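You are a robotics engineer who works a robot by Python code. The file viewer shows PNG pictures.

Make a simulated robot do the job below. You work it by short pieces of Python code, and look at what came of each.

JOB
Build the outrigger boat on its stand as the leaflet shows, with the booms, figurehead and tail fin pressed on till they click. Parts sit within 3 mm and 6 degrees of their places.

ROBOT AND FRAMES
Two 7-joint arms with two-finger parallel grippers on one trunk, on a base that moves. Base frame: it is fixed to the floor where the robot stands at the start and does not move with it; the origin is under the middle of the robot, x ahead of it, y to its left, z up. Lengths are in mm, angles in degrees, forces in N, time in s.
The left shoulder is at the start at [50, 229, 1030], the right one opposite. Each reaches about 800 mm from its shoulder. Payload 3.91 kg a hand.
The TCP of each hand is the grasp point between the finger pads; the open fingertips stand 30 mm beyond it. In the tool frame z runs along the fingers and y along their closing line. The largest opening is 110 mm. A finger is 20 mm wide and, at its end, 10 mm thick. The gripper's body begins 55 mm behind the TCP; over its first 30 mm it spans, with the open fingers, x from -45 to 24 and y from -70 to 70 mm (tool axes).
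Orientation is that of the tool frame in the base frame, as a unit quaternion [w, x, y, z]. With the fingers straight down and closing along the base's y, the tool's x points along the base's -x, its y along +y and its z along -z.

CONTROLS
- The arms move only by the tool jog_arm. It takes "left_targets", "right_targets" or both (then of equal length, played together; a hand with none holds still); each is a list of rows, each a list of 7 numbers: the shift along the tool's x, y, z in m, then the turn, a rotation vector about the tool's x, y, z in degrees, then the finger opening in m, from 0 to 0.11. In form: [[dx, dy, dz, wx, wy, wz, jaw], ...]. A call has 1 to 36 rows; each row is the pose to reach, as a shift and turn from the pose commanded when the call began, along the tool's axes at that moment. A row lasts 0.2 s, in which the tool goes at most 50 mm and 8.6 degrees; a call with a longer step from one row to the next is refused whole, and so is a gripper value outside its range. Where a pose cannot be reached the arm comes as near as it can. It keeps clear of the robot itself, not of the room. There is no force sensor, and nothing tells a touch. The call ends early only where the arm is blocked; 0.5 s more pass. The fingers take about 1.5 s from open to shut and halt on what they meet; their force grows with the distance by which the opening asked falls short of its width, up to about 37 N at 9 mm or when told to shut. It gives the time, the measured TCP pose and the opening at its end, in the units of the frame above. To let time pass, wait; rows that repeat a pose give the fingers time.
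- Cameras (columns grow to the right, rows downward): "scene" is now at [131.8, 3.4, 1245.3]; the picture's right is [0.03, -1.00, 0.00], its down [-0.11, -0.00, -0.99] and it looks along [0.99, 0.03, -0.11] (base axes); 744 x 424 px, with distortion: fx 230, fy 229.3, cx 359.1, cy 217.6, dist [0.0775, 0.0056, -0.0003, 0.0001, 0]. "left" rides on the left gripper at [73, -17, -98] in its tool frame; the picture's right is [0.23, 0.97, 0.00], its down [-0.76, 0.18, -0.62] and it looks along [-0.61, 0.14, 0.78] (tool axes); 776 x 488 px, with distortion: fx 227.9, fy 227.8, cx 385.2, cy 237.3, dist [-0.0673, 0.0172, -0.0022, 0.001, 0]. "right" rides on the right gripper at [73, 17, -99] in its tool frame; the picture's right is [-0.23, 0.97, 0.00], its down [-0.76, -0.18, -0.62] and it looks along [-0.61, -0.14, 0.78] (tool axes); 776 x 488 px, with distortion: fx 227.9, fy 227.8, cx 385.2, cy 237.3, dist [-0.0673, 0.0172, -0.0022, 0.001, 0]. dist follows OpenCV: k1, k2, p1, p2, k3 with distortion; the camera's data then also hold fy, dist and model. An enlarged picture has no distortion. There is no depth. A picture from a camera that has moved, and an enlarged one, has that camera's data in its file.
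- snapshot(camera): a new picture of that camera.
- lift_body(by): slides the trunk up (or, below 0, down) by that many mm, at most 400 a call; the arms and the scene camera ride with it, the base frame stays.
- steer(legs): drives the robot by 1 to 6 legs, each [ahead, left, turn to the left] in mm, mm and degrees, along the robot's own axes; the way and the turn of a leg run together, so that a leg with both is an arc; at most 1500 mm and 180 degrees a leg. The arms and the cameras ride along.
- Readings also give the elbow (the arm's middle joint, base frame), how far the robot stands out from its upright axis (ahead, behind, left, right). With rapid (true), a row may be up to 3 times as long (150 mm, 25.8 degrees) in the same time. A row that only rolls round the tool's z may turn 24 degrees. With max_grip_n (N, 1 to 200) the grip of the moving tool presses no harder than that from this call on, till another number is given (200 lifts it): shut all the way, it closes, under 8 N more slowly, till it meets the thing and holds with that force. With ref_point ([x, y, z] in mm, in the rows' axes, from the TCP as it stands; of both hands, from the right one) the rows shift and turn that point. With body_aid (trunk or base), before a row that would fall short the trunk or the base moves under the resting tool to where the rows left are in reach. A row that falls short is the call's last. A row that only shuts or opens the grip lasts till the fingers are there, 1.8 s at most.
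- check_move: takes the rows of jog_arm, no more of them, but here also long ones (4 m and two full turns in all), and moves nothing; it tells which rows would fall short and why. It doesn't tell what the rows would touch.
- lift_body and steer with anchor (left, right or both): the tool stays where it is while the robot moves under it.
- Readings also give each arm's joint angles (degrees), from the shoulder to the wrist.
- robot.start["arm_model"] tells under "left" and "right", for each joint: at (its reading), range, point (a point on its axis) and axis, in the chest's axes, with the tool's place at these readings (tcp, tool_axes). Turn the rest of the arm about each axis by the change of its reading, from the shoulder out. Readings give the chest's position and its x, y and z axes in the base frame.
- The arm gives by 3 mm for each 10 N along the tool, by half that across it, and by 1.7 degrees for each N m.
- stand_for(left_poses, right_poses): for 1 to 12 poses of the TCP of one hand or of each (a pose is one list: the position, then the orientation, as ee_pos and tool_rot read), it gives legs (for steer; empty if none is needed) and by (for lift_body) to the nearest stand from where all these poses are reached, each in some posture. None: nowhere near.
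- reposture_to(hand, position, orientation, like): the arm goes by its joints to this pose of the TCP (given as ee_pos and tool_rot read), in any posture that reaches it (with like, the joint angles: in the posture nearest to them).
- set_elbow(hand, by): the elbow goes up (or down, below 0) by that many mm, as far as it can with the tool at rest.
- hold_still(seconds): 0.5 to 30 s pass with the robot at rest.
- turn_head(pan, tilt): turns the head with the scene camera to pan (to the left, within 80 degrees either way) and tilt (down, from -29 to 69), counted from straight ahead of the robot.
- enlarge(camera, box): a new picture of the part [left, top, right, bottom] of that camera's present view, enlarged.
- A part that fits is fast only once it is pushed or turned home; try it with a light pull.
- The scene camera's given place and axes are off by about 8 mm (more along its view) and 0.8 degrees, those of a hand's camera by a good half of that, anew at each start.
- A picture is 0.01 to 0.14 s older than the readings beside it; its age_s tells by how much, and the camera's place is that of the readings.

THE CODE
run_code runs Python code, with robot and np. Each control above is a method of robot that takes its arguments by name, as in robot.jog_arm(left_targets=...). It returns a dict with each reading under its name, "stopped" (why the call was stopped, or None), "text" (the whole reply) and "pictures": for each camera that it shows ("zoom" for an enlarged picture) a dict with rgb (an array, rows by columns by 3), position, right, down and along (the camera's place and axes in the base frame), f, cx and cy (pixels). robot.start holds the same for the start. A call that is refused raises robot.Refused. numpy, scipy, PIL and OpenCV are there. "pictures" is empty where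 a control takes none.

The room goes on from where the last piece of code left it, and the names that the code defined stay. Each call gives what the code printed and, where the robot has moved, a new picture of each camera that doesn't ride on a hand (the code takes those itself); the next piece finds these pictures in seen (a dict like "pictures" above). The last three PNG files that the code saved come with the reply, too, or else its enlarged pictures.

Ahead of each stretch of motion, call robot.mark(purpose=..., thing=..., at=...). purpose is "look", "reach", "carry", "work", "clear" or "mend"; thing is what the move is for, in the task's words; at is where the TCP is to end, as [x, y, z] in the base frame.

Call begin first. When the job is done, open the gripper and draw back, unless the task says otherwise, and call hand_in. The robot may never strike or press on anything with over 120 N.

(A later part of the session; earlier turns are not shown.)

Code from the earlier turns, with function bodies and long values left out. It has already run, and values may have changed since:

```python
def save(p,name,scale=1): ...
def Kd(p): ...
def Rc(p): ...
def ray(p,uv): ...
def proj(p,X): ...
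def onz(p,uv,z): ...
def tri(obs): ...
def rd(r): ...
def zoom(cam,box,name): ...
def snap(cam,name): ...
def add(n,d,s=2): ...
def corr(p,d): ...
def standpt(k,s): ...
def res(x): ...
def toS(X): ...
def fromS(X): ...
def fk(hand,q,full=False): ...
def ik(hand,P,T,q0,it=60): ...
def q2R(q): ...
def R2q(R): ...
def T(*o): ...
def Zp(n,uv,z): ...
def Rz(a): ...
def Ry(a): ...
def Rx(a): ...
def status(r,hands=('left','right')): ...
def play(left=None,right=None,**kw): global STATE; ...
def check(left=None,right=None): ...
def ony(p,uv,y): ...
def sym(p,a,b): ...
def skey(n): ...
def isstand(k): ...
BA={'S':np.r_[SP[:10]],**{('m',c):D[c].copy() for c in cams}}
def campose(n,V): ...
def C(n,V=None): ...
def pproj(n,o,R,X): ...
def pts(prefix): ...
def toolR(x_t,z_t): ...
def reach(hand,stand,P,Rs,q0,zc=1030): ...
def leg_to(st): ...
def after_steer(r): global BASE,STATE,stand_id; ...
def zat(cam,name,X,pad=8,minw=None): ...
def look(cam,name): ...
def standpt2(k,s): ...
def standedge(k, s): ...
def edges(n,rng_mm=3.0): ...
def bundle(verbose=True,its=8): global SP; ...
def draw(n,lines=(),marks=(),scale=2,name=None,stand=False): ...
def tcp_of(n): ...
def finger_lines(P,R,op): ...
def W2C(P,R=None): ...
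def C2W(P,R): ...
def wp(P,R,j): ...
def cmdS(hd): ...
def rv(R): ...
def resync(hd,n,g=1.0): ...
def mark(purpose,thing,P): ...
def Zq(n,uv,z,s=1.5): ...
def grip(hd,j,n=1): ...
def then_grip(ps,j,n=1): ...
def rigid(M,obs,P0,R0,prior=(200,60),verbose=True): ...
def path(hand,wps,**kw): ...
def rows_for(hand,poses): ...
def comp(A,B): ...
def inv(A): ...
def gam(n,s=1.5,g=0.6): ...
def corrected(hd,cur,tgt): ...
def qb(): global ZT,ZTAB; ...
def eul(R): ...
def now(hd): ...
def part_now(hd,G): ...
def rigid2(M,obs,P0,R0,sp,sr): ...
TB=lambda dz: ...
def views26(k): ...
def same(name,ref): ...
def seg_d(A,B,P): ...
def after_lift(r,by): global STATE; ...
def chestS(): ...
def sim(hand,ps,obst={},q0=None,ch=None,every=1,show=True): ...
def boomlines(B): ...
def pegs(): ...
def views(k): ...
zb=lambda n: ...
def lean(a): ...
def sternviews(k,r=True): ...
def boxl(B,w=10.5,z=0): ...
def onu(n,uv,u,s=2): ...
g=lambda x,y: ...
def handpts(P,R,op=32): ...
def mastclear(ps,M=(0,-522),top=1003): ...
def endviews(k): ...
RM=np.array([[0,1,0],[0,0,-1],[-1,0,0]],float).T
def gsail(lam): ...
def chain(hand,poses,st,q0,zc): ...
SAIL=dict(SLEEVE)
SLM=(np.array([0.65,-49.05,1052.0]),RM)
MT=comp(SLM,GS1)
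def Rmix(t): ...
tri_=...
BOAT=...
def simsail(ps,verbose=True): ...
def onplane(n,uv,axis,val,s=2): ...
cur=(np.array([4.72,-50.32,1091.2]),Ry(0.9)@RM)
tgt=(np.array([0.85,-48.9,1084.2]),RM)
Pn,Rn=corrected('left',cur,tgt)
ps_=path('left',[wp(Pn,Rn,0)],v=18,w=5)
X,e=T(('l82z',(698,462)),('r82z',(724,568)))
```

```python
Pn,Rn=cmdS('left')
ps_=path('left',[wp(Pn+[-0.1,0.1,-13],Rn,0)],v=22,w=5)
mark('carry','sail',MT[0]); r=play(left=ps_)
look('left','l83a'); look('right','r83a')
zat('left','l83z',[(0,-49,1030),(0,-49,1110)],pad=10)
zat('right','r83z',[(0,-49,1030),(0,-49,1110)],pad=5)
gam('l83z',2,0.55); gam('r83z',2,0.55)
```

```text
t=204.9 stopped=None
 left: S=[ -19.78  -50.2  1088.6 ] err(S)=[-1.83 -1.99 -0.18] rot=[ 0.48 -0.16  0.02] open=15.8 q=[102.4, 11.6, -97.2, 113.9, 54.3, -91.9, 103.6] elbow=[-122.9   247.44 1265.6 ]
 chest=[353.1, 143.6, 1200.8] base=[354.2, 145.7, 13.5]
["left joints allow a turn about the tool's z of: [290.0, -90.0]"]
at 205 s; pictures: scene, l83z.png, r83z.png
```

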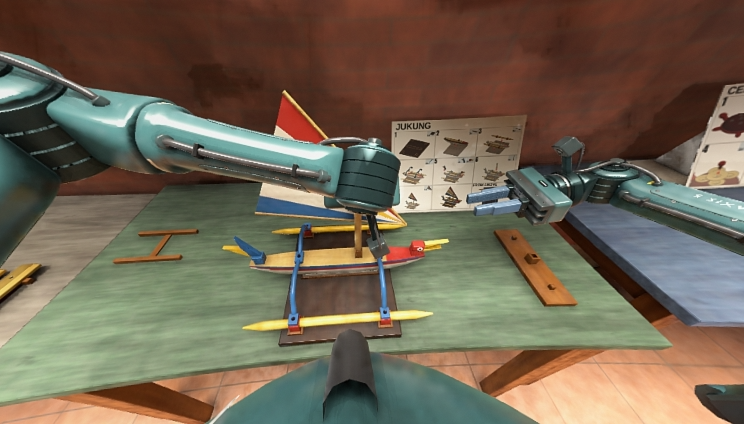

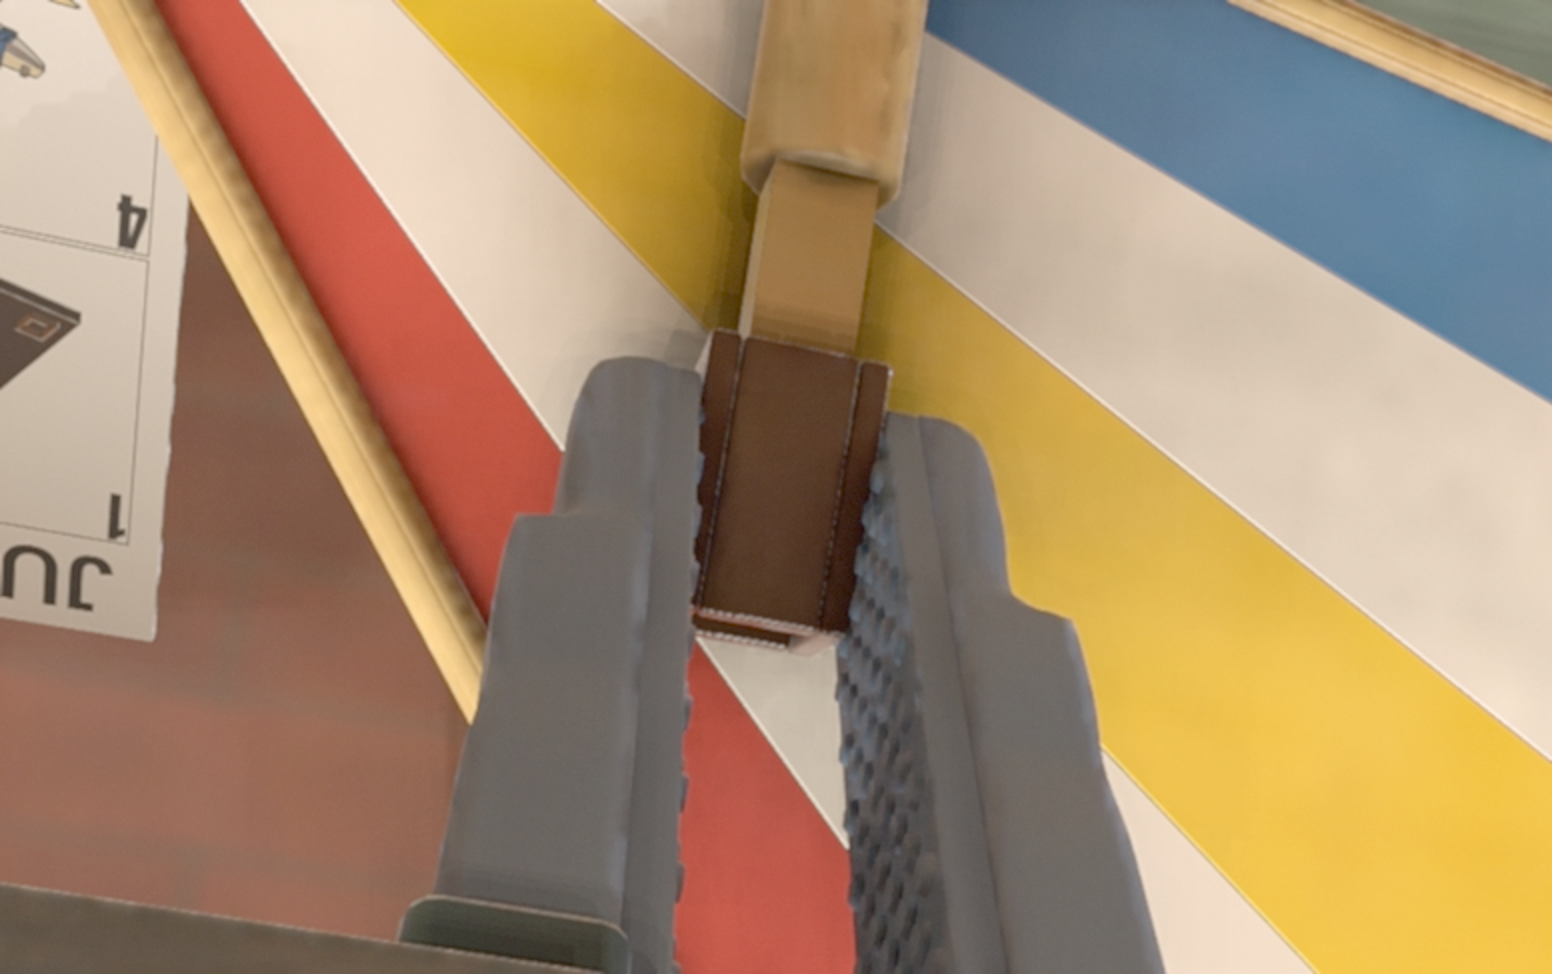

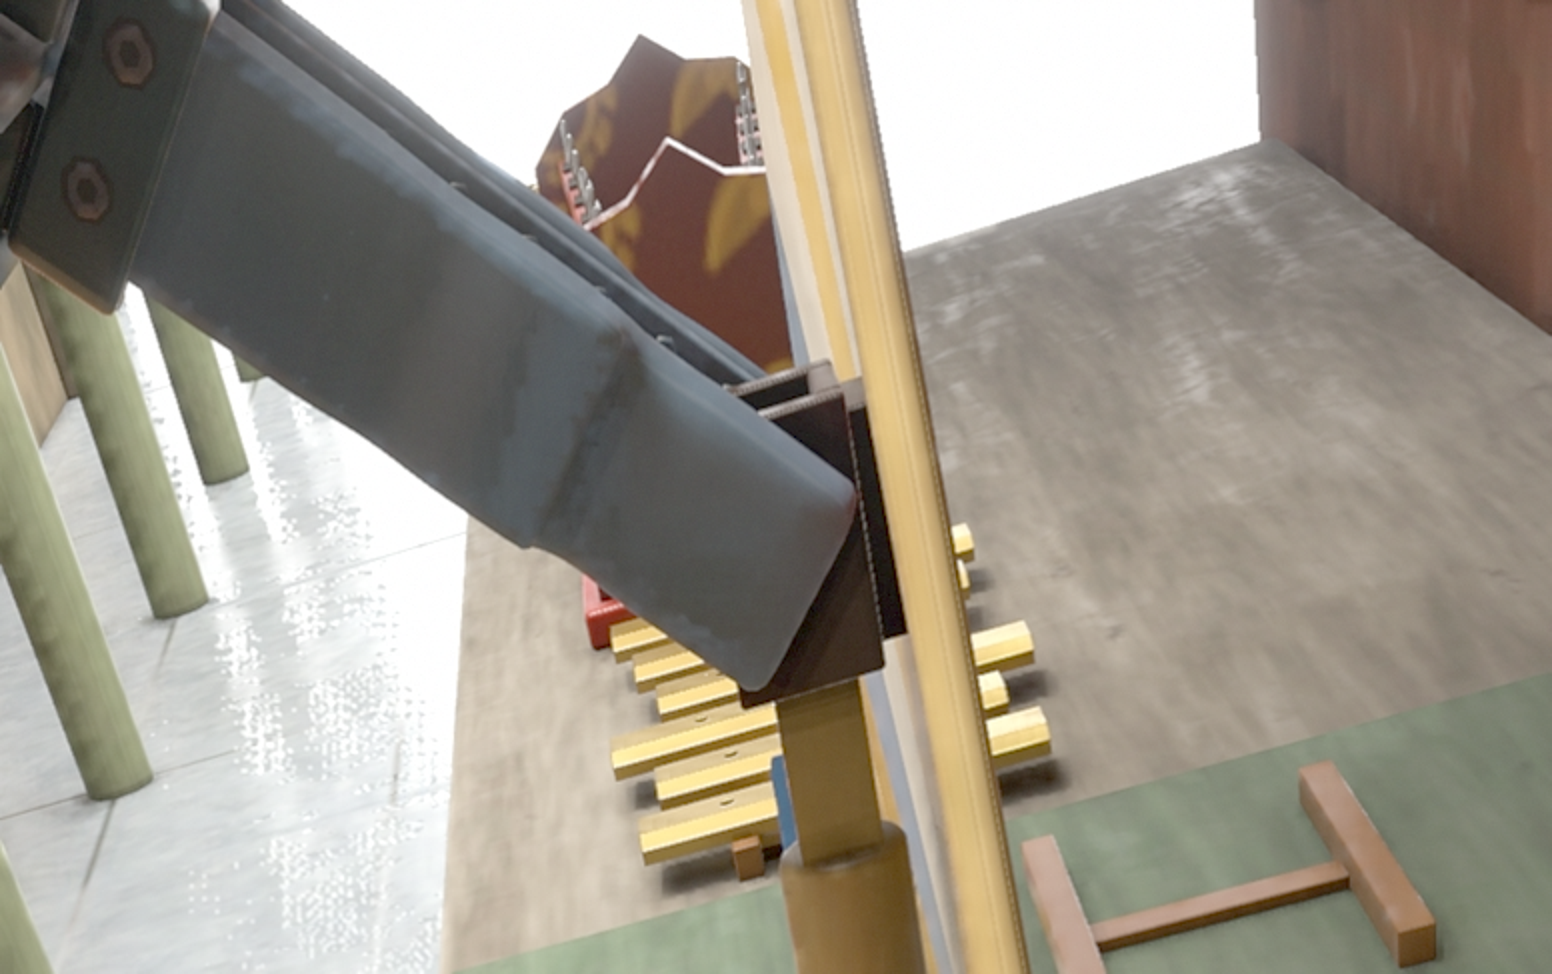

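```python
Pn,Rn=cmdS('left')
ps_=path('left',[wp(Pn+[0.2,0.1,-19.2],Rn,0)],v=24,w=5)
mark('carry','sail',MT[0]); r=play(left=ps_)
look('left','l84a'); look('right','r84a')
zat('left','l84z',[(0,-49,1010),(0,-49,1090)],pad=10)
zat('right','r84z',[(0,-49,1010),(0,-49,1090)],pad=5)
gam('l84z',2,0.55); gam('r84z',2,0.55)
```

```text
t=206.8 stopped=None
 left: S=[ -20.4   -51.08 1068.3 ] err(S)=[-2.64 -2.97 -1.28] rot=[ 0.45 -0.27  0.12] open=15.8 q=[100.6, 11.2, -99.7, 114.0, 51.5, -90.7, 105.3] elbow=[-118.47  238.29 1257.1 ]
 chest=[353.6, 143.6, 1204.0] base=[354.2, 145.7, 13.5]
["left joints allow a turn about the tool's z of: [300.0, -100.0]"]
at 207 s; pictures: scene, l84z.png, r84z.png
```

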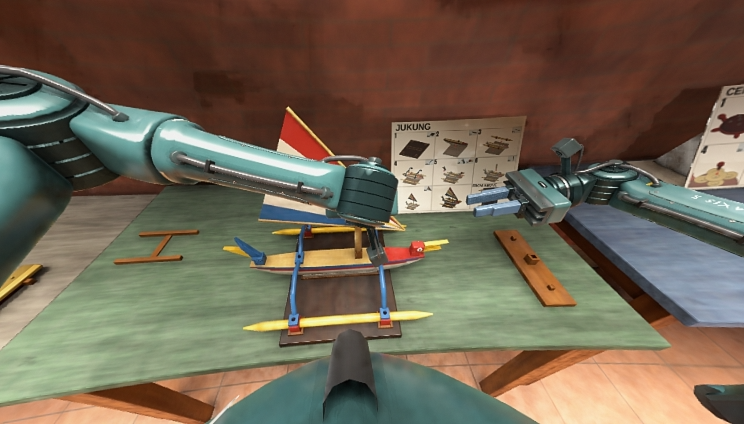

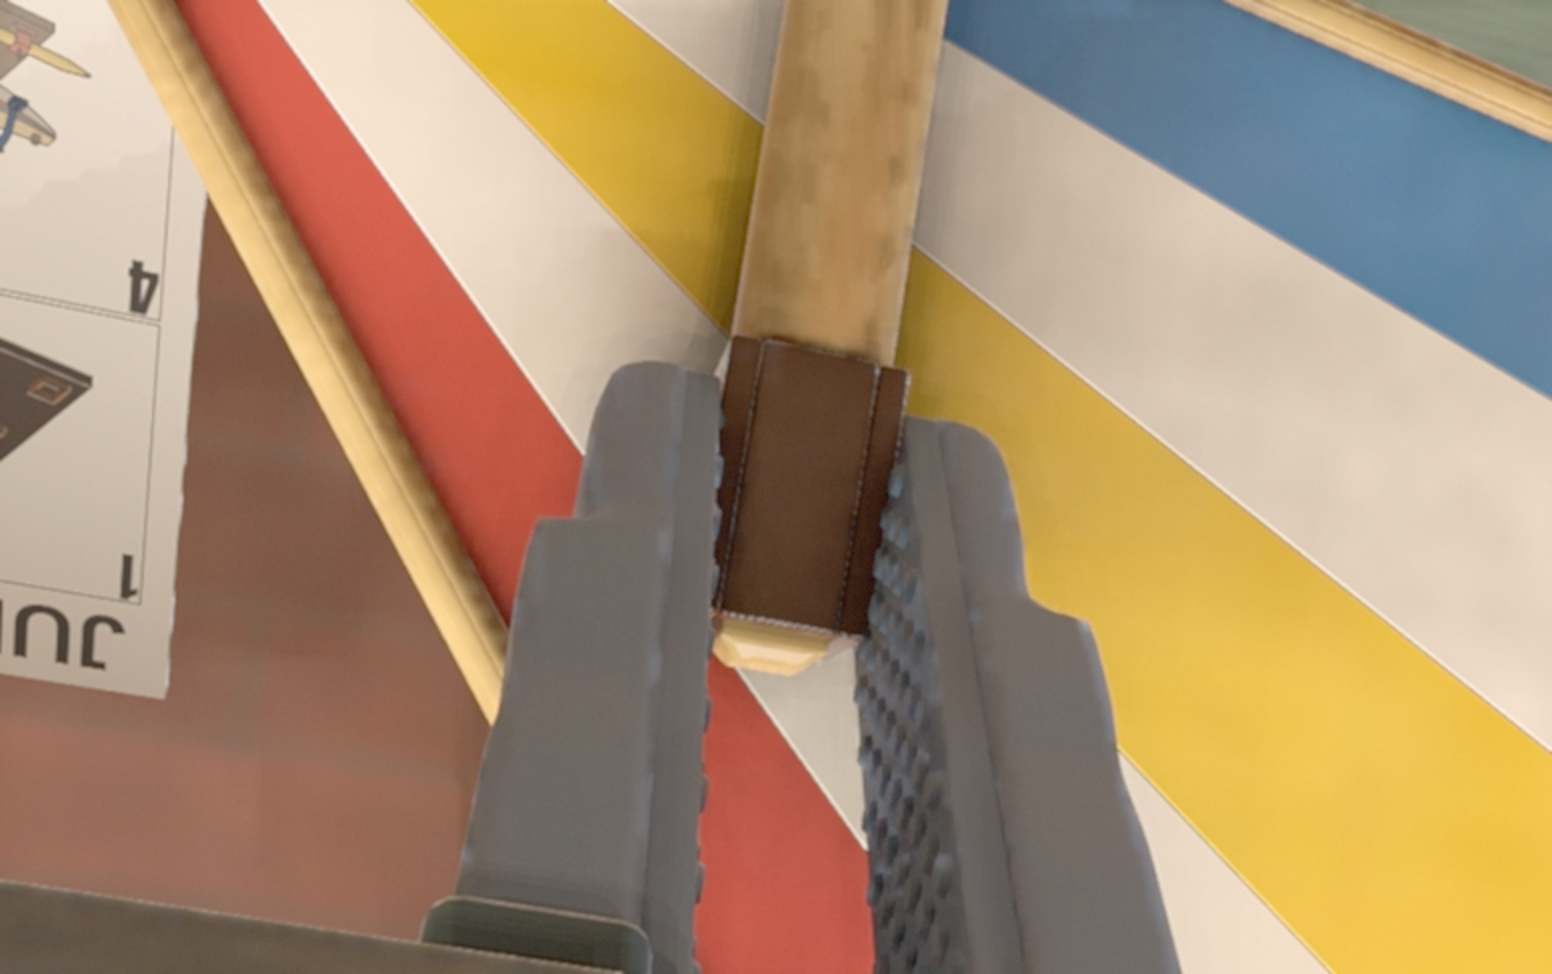

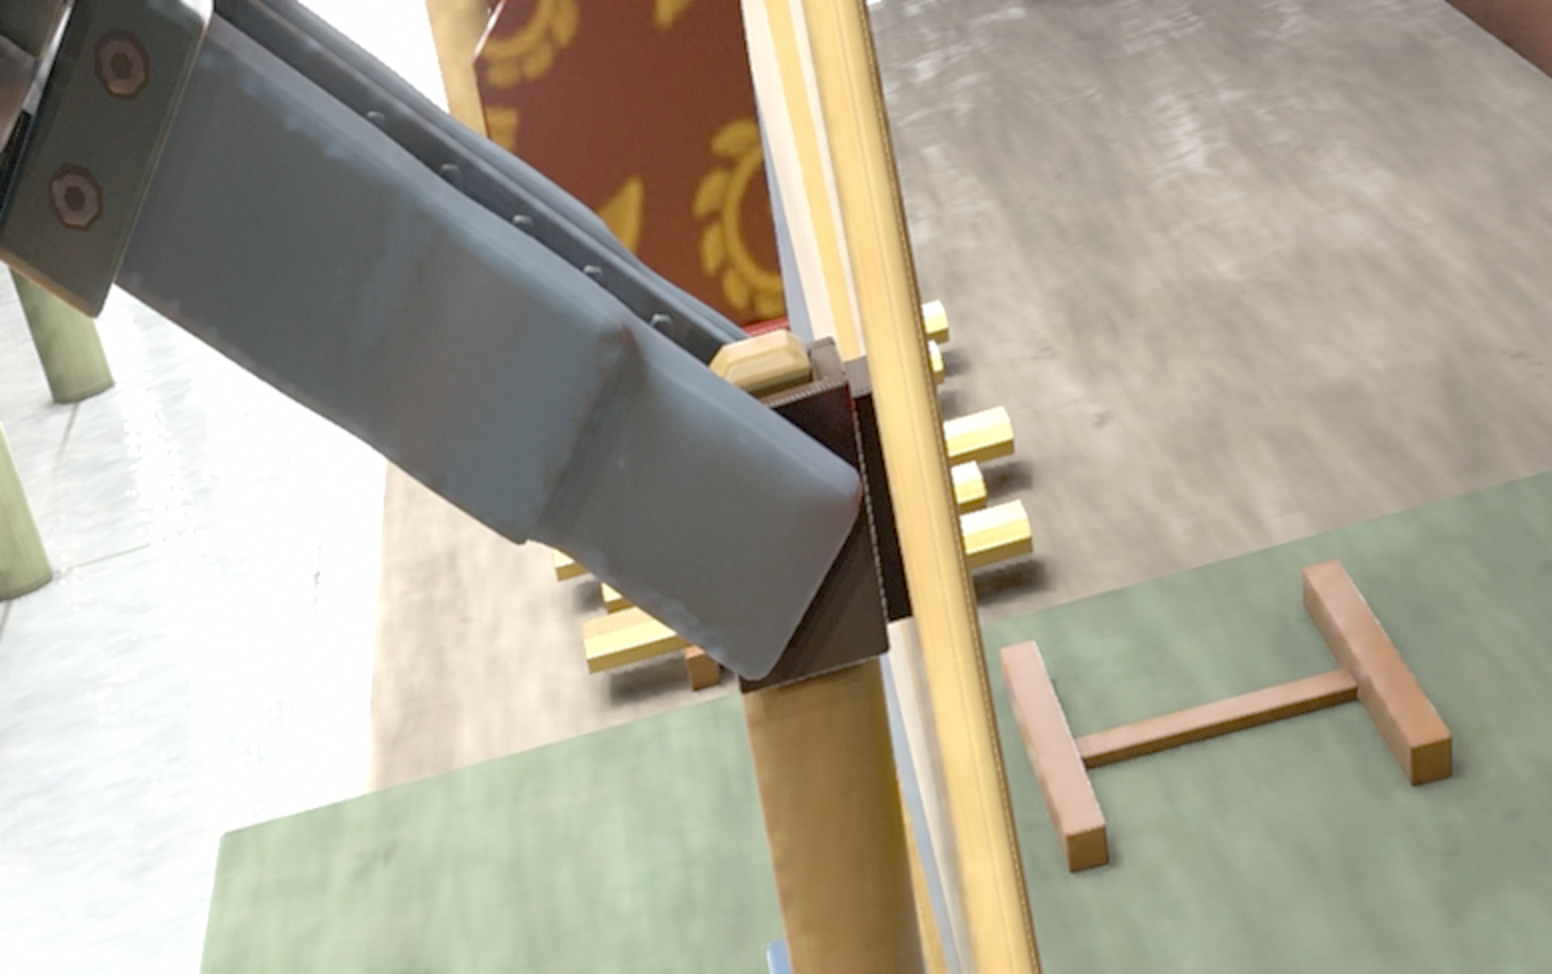

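```python
Pn,Rn=cmdS('left'); tz=Rn[:,2]
Pend=np.array([-135,210,1090.]); Rend=Rz(-20)@Ry(20)@Rn
ps1=grip('left',30,2)
ps2=path('left',[wp(Pn-45*tz,Rn,30),wp(Pn-105*tz+[0,25,0],Rn,60),wp(Pend,Rend,60)],v=130,w=25,blend=25)
print(Rend[:,2],len(ps2),[round(p[2]*1000) for p in ps2])
SAILP=tri_@RM.T+SLM[0]
o_=sim('left',ps2,{'sail':SAILP[::4],'boat':BOAT})
print([round(np.min(np.linalg.norm(handpts(*C2W(P,R),op=j*1000)[:,None]-np.vstack([SAILP,BOAT])[None],axis=2))) for P,R,j in ps2])
print([C2W(P,R)[0].round() for P,R,j in ps2[:6]])
ok_=check(left=ps1+ps2)
```

```text
[ 0.41 -0.14 -0.9 ] 16 [30, 30, 60, 60, 60, 60, 60, 60, 60, 60, 60, 60, 60, 60, 60, 60]
end q [ 90.  79. -74. 144.  85. -82.  46.] elbow [-344.  501. 1210.] wrist [-207.  239. 1263.] maxerr 7.0 1.9 {'sail': (77, 'wrist', 0), 'boat': (78, 'wrist', 0)}
[9, 22, 40, 56, 72, 81, 84, 88, 91, 94, 100, 108, 119, 131, 140, 140]
[array([ -23.,  -48., 1074.]), array([ -36.,  -48., 1087.]), array([ -54.,  -45., 1104.]), array([ -71.,  -36., 1121.]), array([ -86.,  -25., 1135.]), array([ -96.,   -7., 1139.])]
18 rows: left hand would fall short: row 13, 14, 15, 16, 17, 18 (row 13: joint 4 at its end (1 is at the shoulder); short by 17.0 mm and 2.0 degrees; the last pose is in reach with the trunk moved by -50.0 mm; with body_aid the robot looks for a place from which the rows are in reach)
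at 207 s; pictures: scene
```

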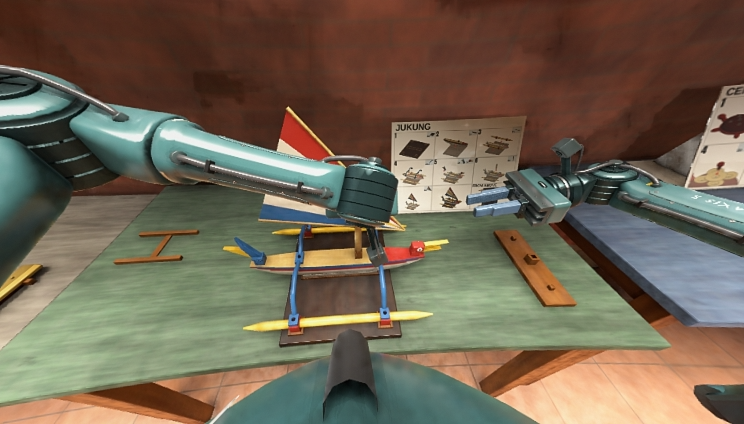

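```python
Pend=np.array([-85,340,1080.]); Rend=Rz(-40)@Ry(25)@Rn
Rm=Rz(-12)@Ry(20)@Rn
ps2=path('left',[wp(Pn-45*tz,Rn,30),wp(Pn-85*tz+[0,20,0],Ry(4)@Rn,30),wp((-80,150,1115),Rm,60),wp(Pend,Rend,60)],v=150,w=25,blend=22)
print(Rend[:,2],len(ps2),[round(p[2]*1000) for p in ps2])
o_=sim('left',ps2,{'sail':SAILP[::4],'boat':BOAT})
print([round(np.min(np.linalg.norm(handpts(*C2W(P,R),op=j*1000)[:,None]-np.vstack([SAILP,BOAT])[None],axis=2))) for P,R,j in ps2])
print([o[0][3].round() for o in o_]); print([o[1][3].round() for o in o_[::3]])
ok_=check(left=ps1+ps2)
```

```text
[ 0.28 -0.22 -0.93] 18 [30, 30, 30, 30, 60, 60, 60, 60, 60, 60, 60, 60, 60, 60, 60, 60, 60, 60]
end q [ 97.  90. -87. 119.  99. -79. -11.] elbow [-405.  510. 1207.] wrist [-137.  383. 1258.] maxerr 0.1 0.0 {'sail': (78, 'wrist', 0), 'boat': (78, 'wrist', 0)}
[9, 25, 45, 61, 65, 64, 64, 63, 66, 77, 82, 89, 100, 115, 129, 134, 142, 146]
[np.float64(115.0), np.float64(117.0), np.float64(121.0), np.float64(124.0), np.float64(127.0), np.float64(130.0), np.float64(132.0), np.float64(134.0), np.float64(134.0), np.float64(134.0), np.float64(134.0), np.float64(134.0), np.float64(132.0), np.float64(130.0), np.float64(127.0), np.float64(124.0), np.float64(120.0), np.float64(119.0)]
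[array([-120.,  245., 1259.]), array([-130.,  263., 1287.]), array([-167.,  363., 1272.]), array([-238.,  446., 1249.]), array([-327.,  495., 1223.]), array([-392.,  509., 1210.])]
20 rows: every row is in reach
at 207 s; pictures: scene
```

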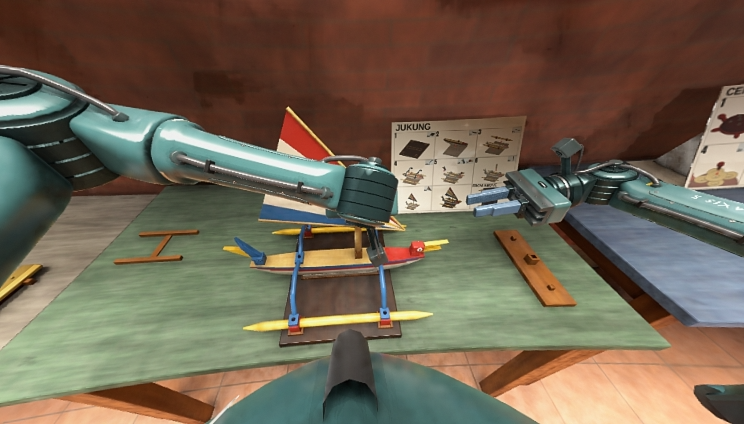

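```python
mark('clear','sail',Pend); r=play(left=ps1)
look('left','l85a'); look('right','r85a')
zat('left','l85z',[(0,-49,1010),(0,-49,1090)],pad=10)
zat('right','r85z',[(0,-49,1010),(0,-49,1090)],pad=5)
```

```text
t=207.5 stopped=None
 left: S=[ -19.83  -50.39 1069.4 ] err(S)=[-2.07 -2.29 -0.18] rot=[ 0.35  0.08 -0.02] open=30.0 q=[100.5, 11.2, -99.6, 113.8, 52.0, -90.6, 105.1] elbow=[-116.41  241.81 1254.8 ]
 chest=[353.9, 143.7, 1203.7] base=[354.2, 145.7, 13.5]
["left joints allow a turn about the tool's z of: [300.0, -100.0]"]
at 208 s; pictures: scene, 724_zoom.png, 725_zoom.png
```

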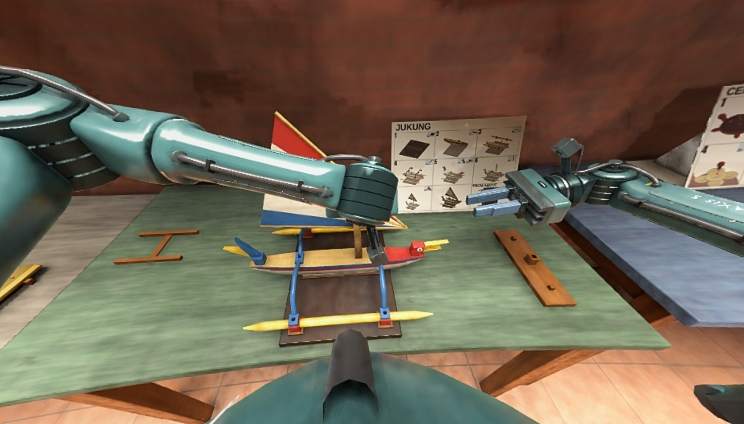

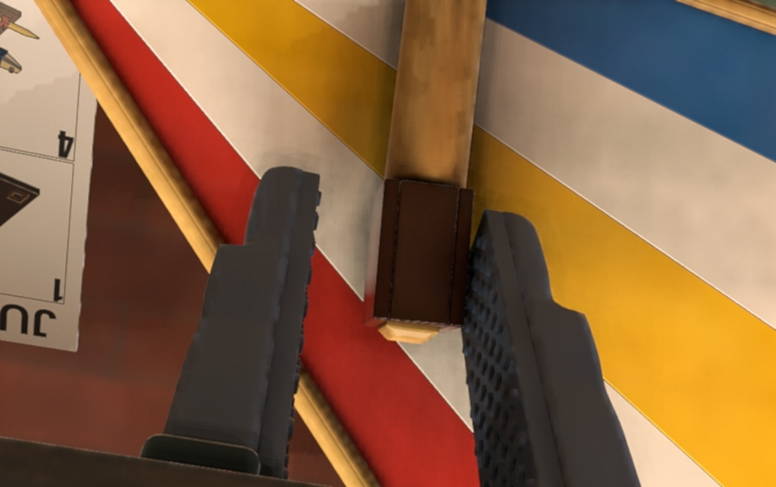

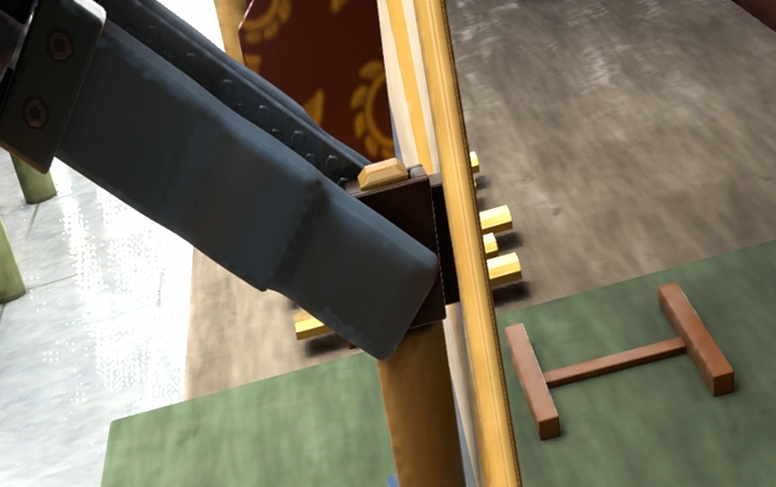

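```python
ps2=path('left',[wp(Pn-45*tz+[0,3,0],Rn,40),wp(Pn-85*tz+[0,20,0],Ry(4)@Rn,40),wp((-80,150,1115),Rm,60),wp(Pend,Rend,60)],v=150,w=25,blend=22)
pre=[wp(Pn-2*tz+[0,2,0],Rn,40)]
if check(left=pre+ps2):
    mark('clear','sail',Pend); r=play(left=pre+ps2)
    look('left','l86a'); look('right','r86a'); look('scene','s86a')
    zat('scene','s86z',[(0,-280,830),(0,280,830),(0,50,1250),(-160,0,820)],pad=8)
    zat('right','r86z',[(0,-49,1010),(0,-49,1090)],pad=5)
    gam('s86z',2,0.9); gam('l86a',2,0.8); gam('r86z',1,0.7)
```

```text
19 rows: every row is in reach
t=211.7 stopped=None
 left: S=[ -85.67  338.65 1080.4 ] err(S)=[-1.56 -1.19  0.4 ] rot=[ 0.28 -0.02  0.05] open=59.5 q=[95.2, 90.2, -83.8, 119.8, 98.7, -79.4, -10.1] elbow=[-405.06  509.56 1205.4 ]
 chest=[352.5, 144.3, 1201.4] base=[354.2, 145.7, 13.5]
["left joints allow a turn about the tool's z of: [160.0, -180.0]"]
at 212 s; pictures: scene, s86z.png, l86a.png, r86z.png
```

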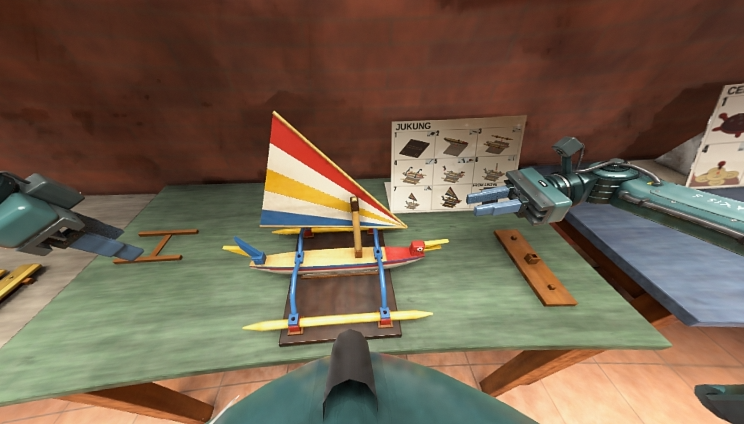

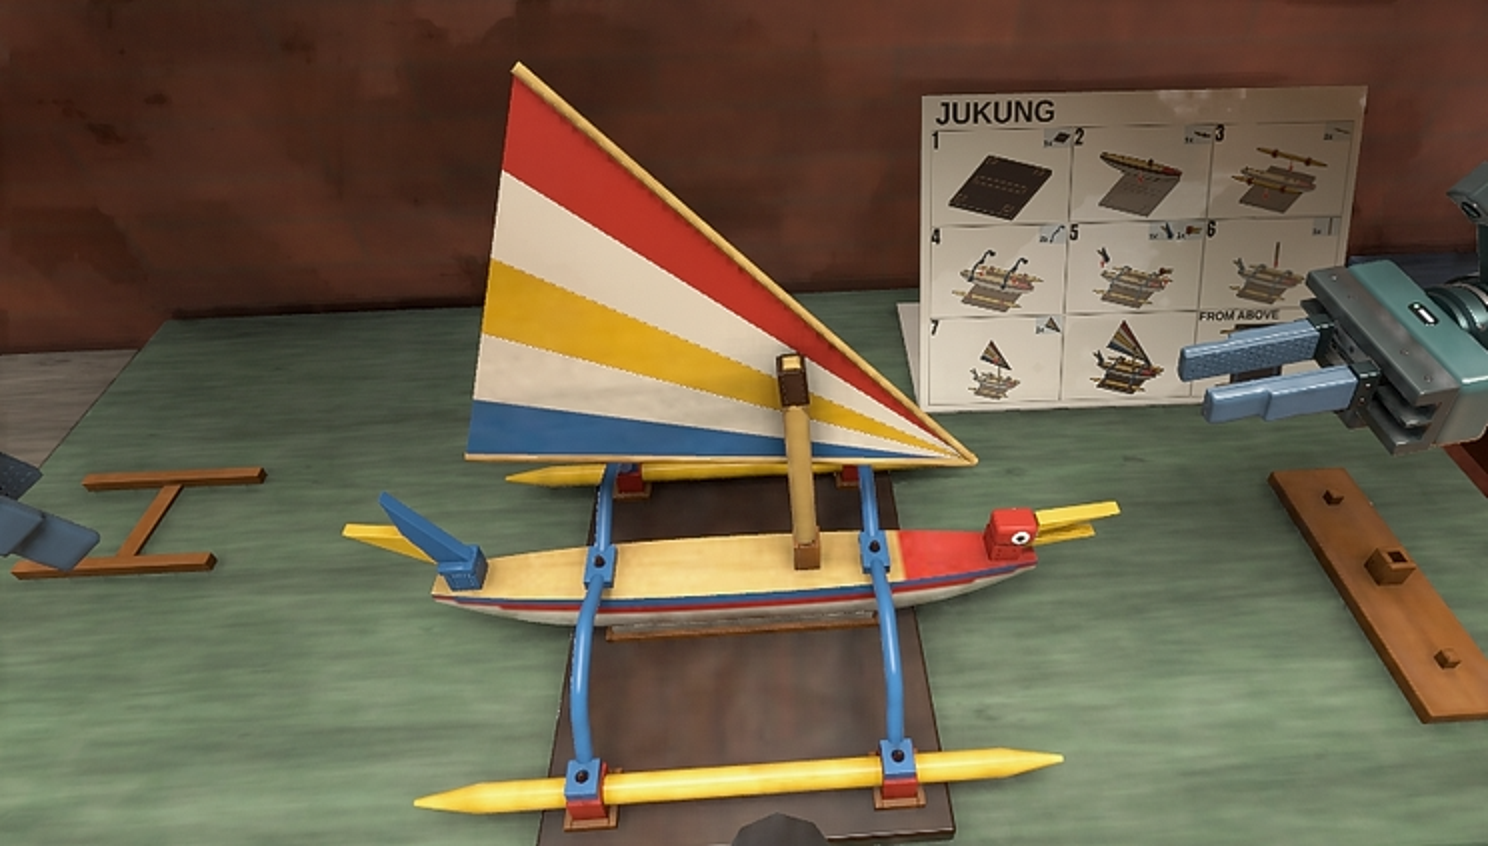

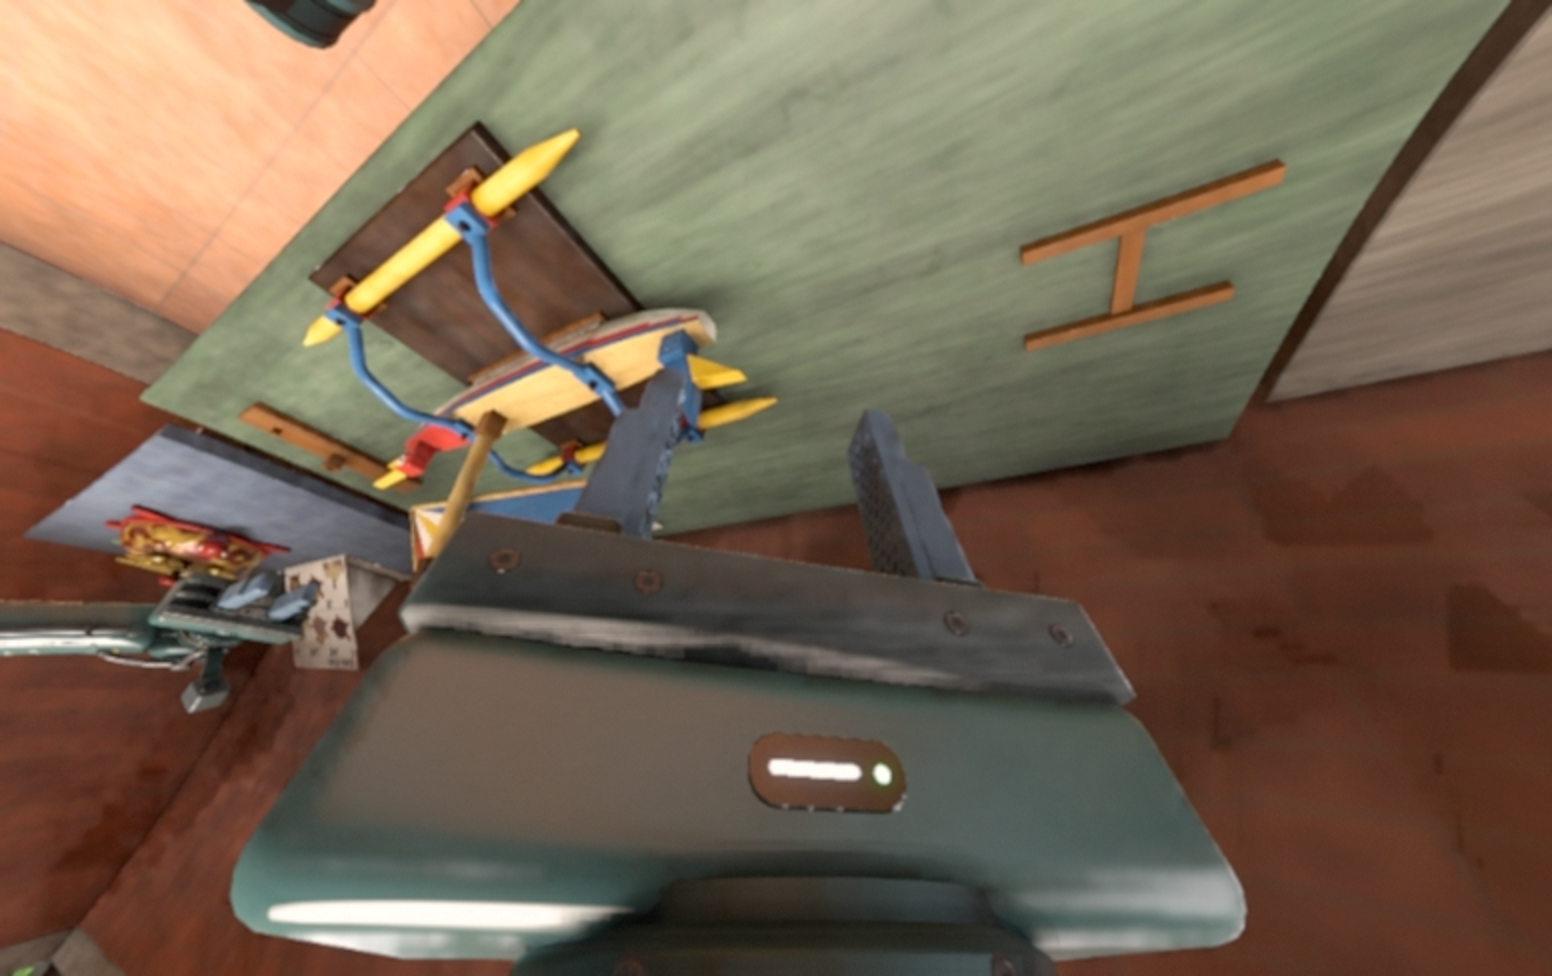

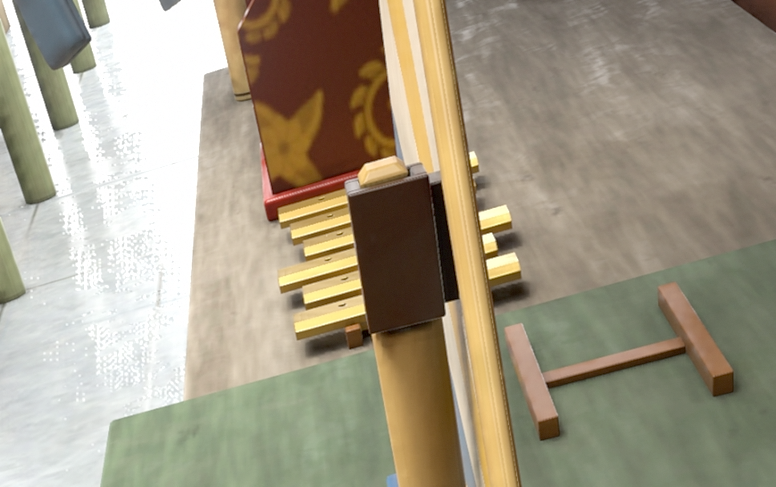

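```python
pa=zoom('scene',[400,180,520,216],'fin_leaf'); gam('fin_leaf',2,0.8)
zat('scene','fin_mast',[(0,-49,880),(0,-49,1075)],pad=6); gam('fin_mast',2,0.8)
zat('scene','fin_hull',[(0,-270,900),(0,265,950),(0,0,830)],pad=4); gam('fin_hull',2,0.8)
```

```text
at 212 s; pictures: fin_leaf.png, fin_mast.png, fin_hull.png
```

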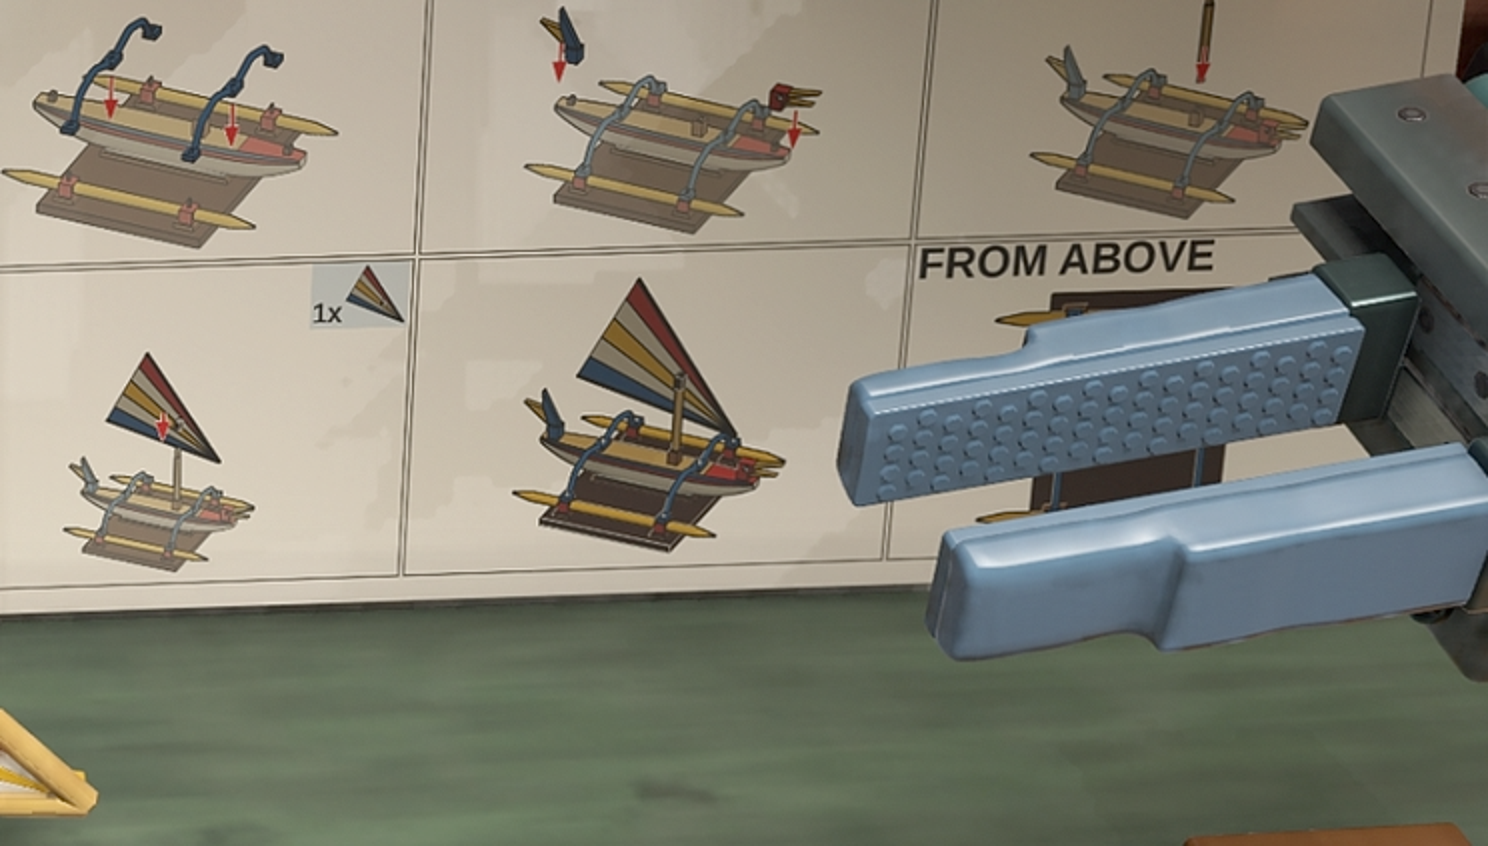

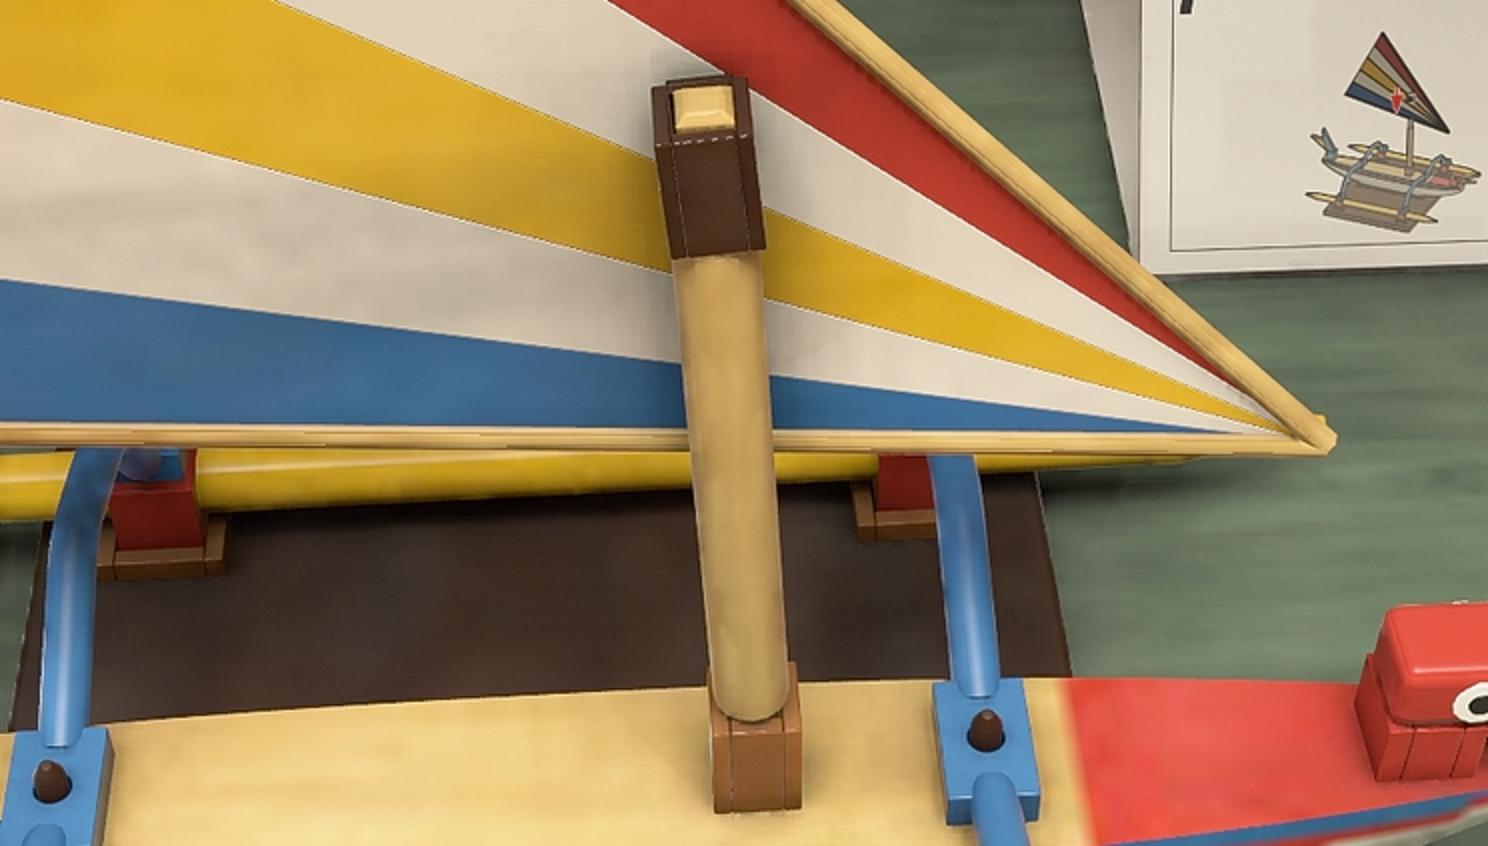

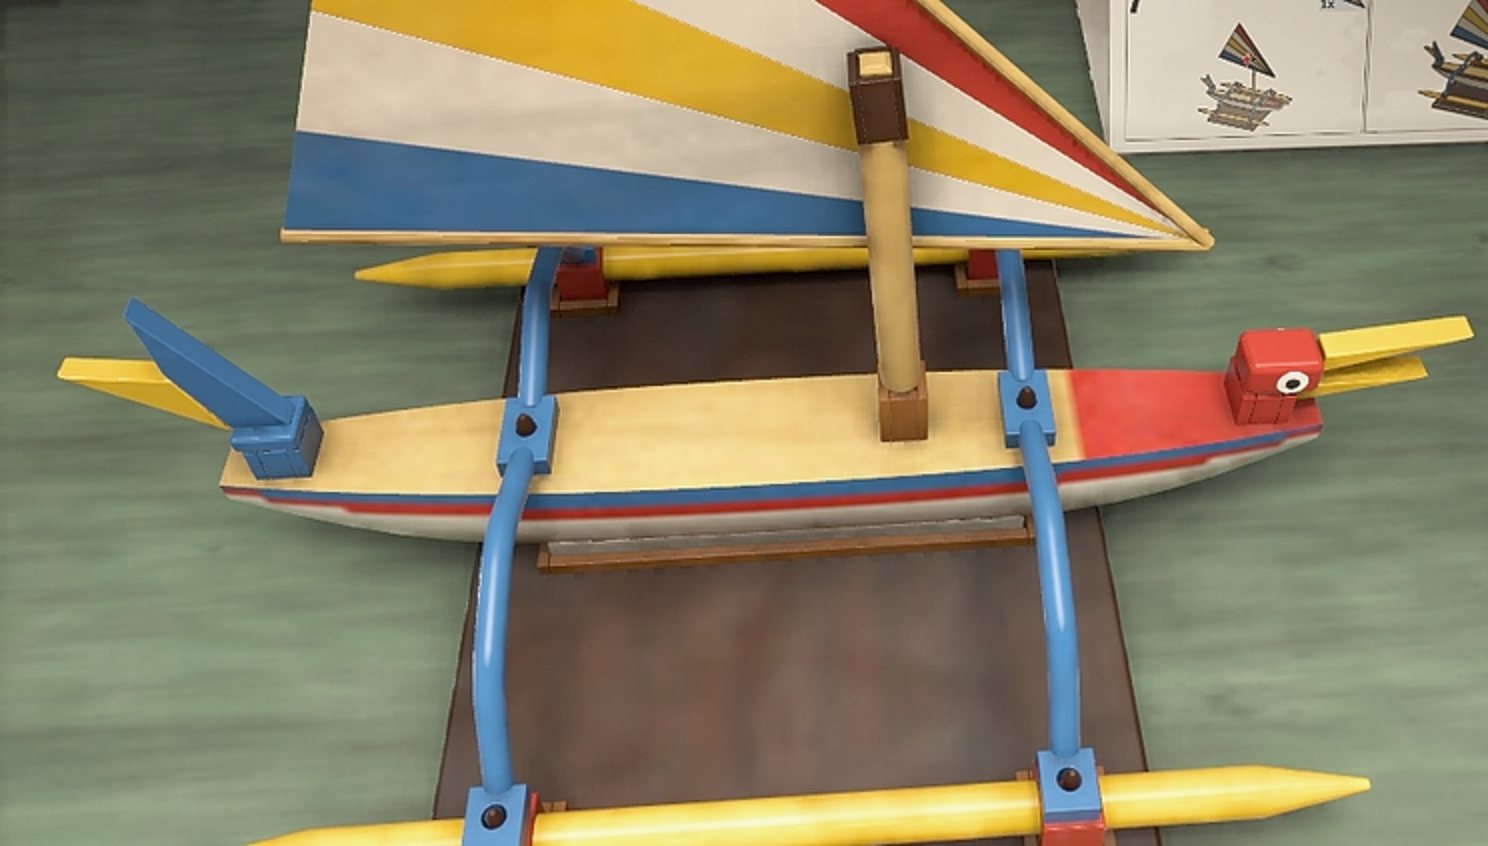

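```python
print({k:toS(v).round(1) for k,v in BA.items() if isinstance(k,str) and k.startswith('H4')})
for n in ['fin_mast','fin_hull','s86z']: print(n,edges(n))
qb()
print('pegs',onplane('fin_mast',(49,766),2,toS(BA['H4.pegA'])[2]),onplane('fin_mast',(986,715),2,toS(BA['H4.pegF'])[2]))
print('socket base near corners',onplane('fin_mast',(716,811),2,878.6),onplane('fin_mast',(801,807),2,878.6))
print('tenon top (z=1068)',onplane('fin_mast',(703,99),2,1068.0))
print('sleeve bottom near corners',onplane('fin_mast',(672,259),2,1039.3),onplane('fin_mast',(765,251),2,1039.3))
print('sleeve top near corners',onplane('fin_mast',(657,143),2,1064.7),onplane('fin_mast',(753,136),2,1064.7))
print('right cam sleeve',[onplane('r86z',uv,1,-52.5,1).round(1) for uv in[(370,335),(444,316),(347,192),(427,173)]])
for nm,uv in[('apex',(977,461)),('blue',(465,458)),('red',(516,64))]:
    print(nm,onplane('s86z',uv,0,14).round(1),'upright:',(SLM[0]+RM@np.array(SAIL[nm])).round(1))
```

```text
{'H4.pegA': array([  0.9, 100.4, 895.6]), 'H4.pegF': array([  0.5, -99.1, 896. ]), 'H4.sb_nl': array([ -8.6, -39.9, 878.9]), 'H4.so_fl': array([  9.9, -39.9, 906. ]), 'H4.so_fr': array([  9.9, -58.6, 905.7]), 'H4.so_nl': array([ -8.6, -40. , 906.2]), 'H4.so_nr': array([ -8.8, -58.7, 905.7])}
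fin_mast 1
fin_hull 3
s86z 4
med res 0.35 stand [806.2  279.3  822.89  13.21 139.91  99.82  37.1   33.11  43.
pegs [  1.47  99.77 895.64] [  1.05 -99.64 896.06]
socket base near corners [ -7.32 -40.87 878.6 ] [ -7.53 -59.26 878.6 ]
tenon top (z=1068) [   2.21  -42.38 1068.  ]
sleeve bottom near corners [  -6.37  -35.93 1039.3 ] [  -5.43  -52.34 1039.3 ]
sleeve top near corners [  -4.94  -34.16 1064.7 ] [  -4.25  -50.49 1064.7 ]
right cam sleeve [array([  -7.3,  -52.5, 1039.9]), array([   9.1,  -52.5, 1039.7]), array([  -6.6,  -52.5, 1066.7]), array([   9.8,  -52.5, 1066. ])]
apex [  14.  -168.   963.3] upright: [  15.  -162.2  949.1]
blue [ 14.  169.7 990.5] upright: [  12.   167.5 1008.8]
red [  14.    75.6 1233.4] upright: [  13.6   53.5 1239.8]
at 212 s; pictures: none, as the robot has not moved
```

```python
Pr,Rr=cmdS('right'); Pe=np.array([-85,-380,1075.])
ps_=path('right',[wp(Pe,Rr,60)],v=130,w=25)
o_=sim('right',ps_,{'boat':BOAT})
if check(right=ps_):
    mark('clear','outrigger boat',Pe); r=play(right=ps_)
    look('right','r87a'); look('scene','s87a')
    zat('scene','s87z',[(0,-280,830),(0,280,830),(0,50,1250),(-175,0,810)],pad=10)
    zat('right','r87z',[(-160,-100,830),(160,-100,830),(0,100,950),(0,-200,880),(160,100,830)],pad=10)
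    gam('s87z',2,0.9); gam('r87z',2,0.8); gam('r87a',1.5,0.8)
```

```text
end q [  51.   84.  -64.   87.  -12.   85. -102.] elbow [-378. -563. 1176.] wrist [ -85. -567. 1108.] maxerr 0.1 0.0 {'boat': (176, 'wrist', 0)}
6 rows: every row is in reach
t=213.2 stopped=None
 right: S=[ -85.89 -383.32 1077.5 ] err(S)=[-1.65 -3.09  2.5 ] rot=[-0.1  -0.07  0.04] open=59.9 q=[50.4, 84.4, -62.9, 87.7, -12.6, 85.0, -101.9] elbow=[-381.03 -563.22 1175.2 ]
 chest=[352.4, 144.3, 1201.4] base=[354.2, 145.7, 13.5]
["right joints allow a turn about the tool's z of: [270.0, -70.0]"]
at 213 s; pictures: scene, s87z.png, r87z.png, r87a.png
```

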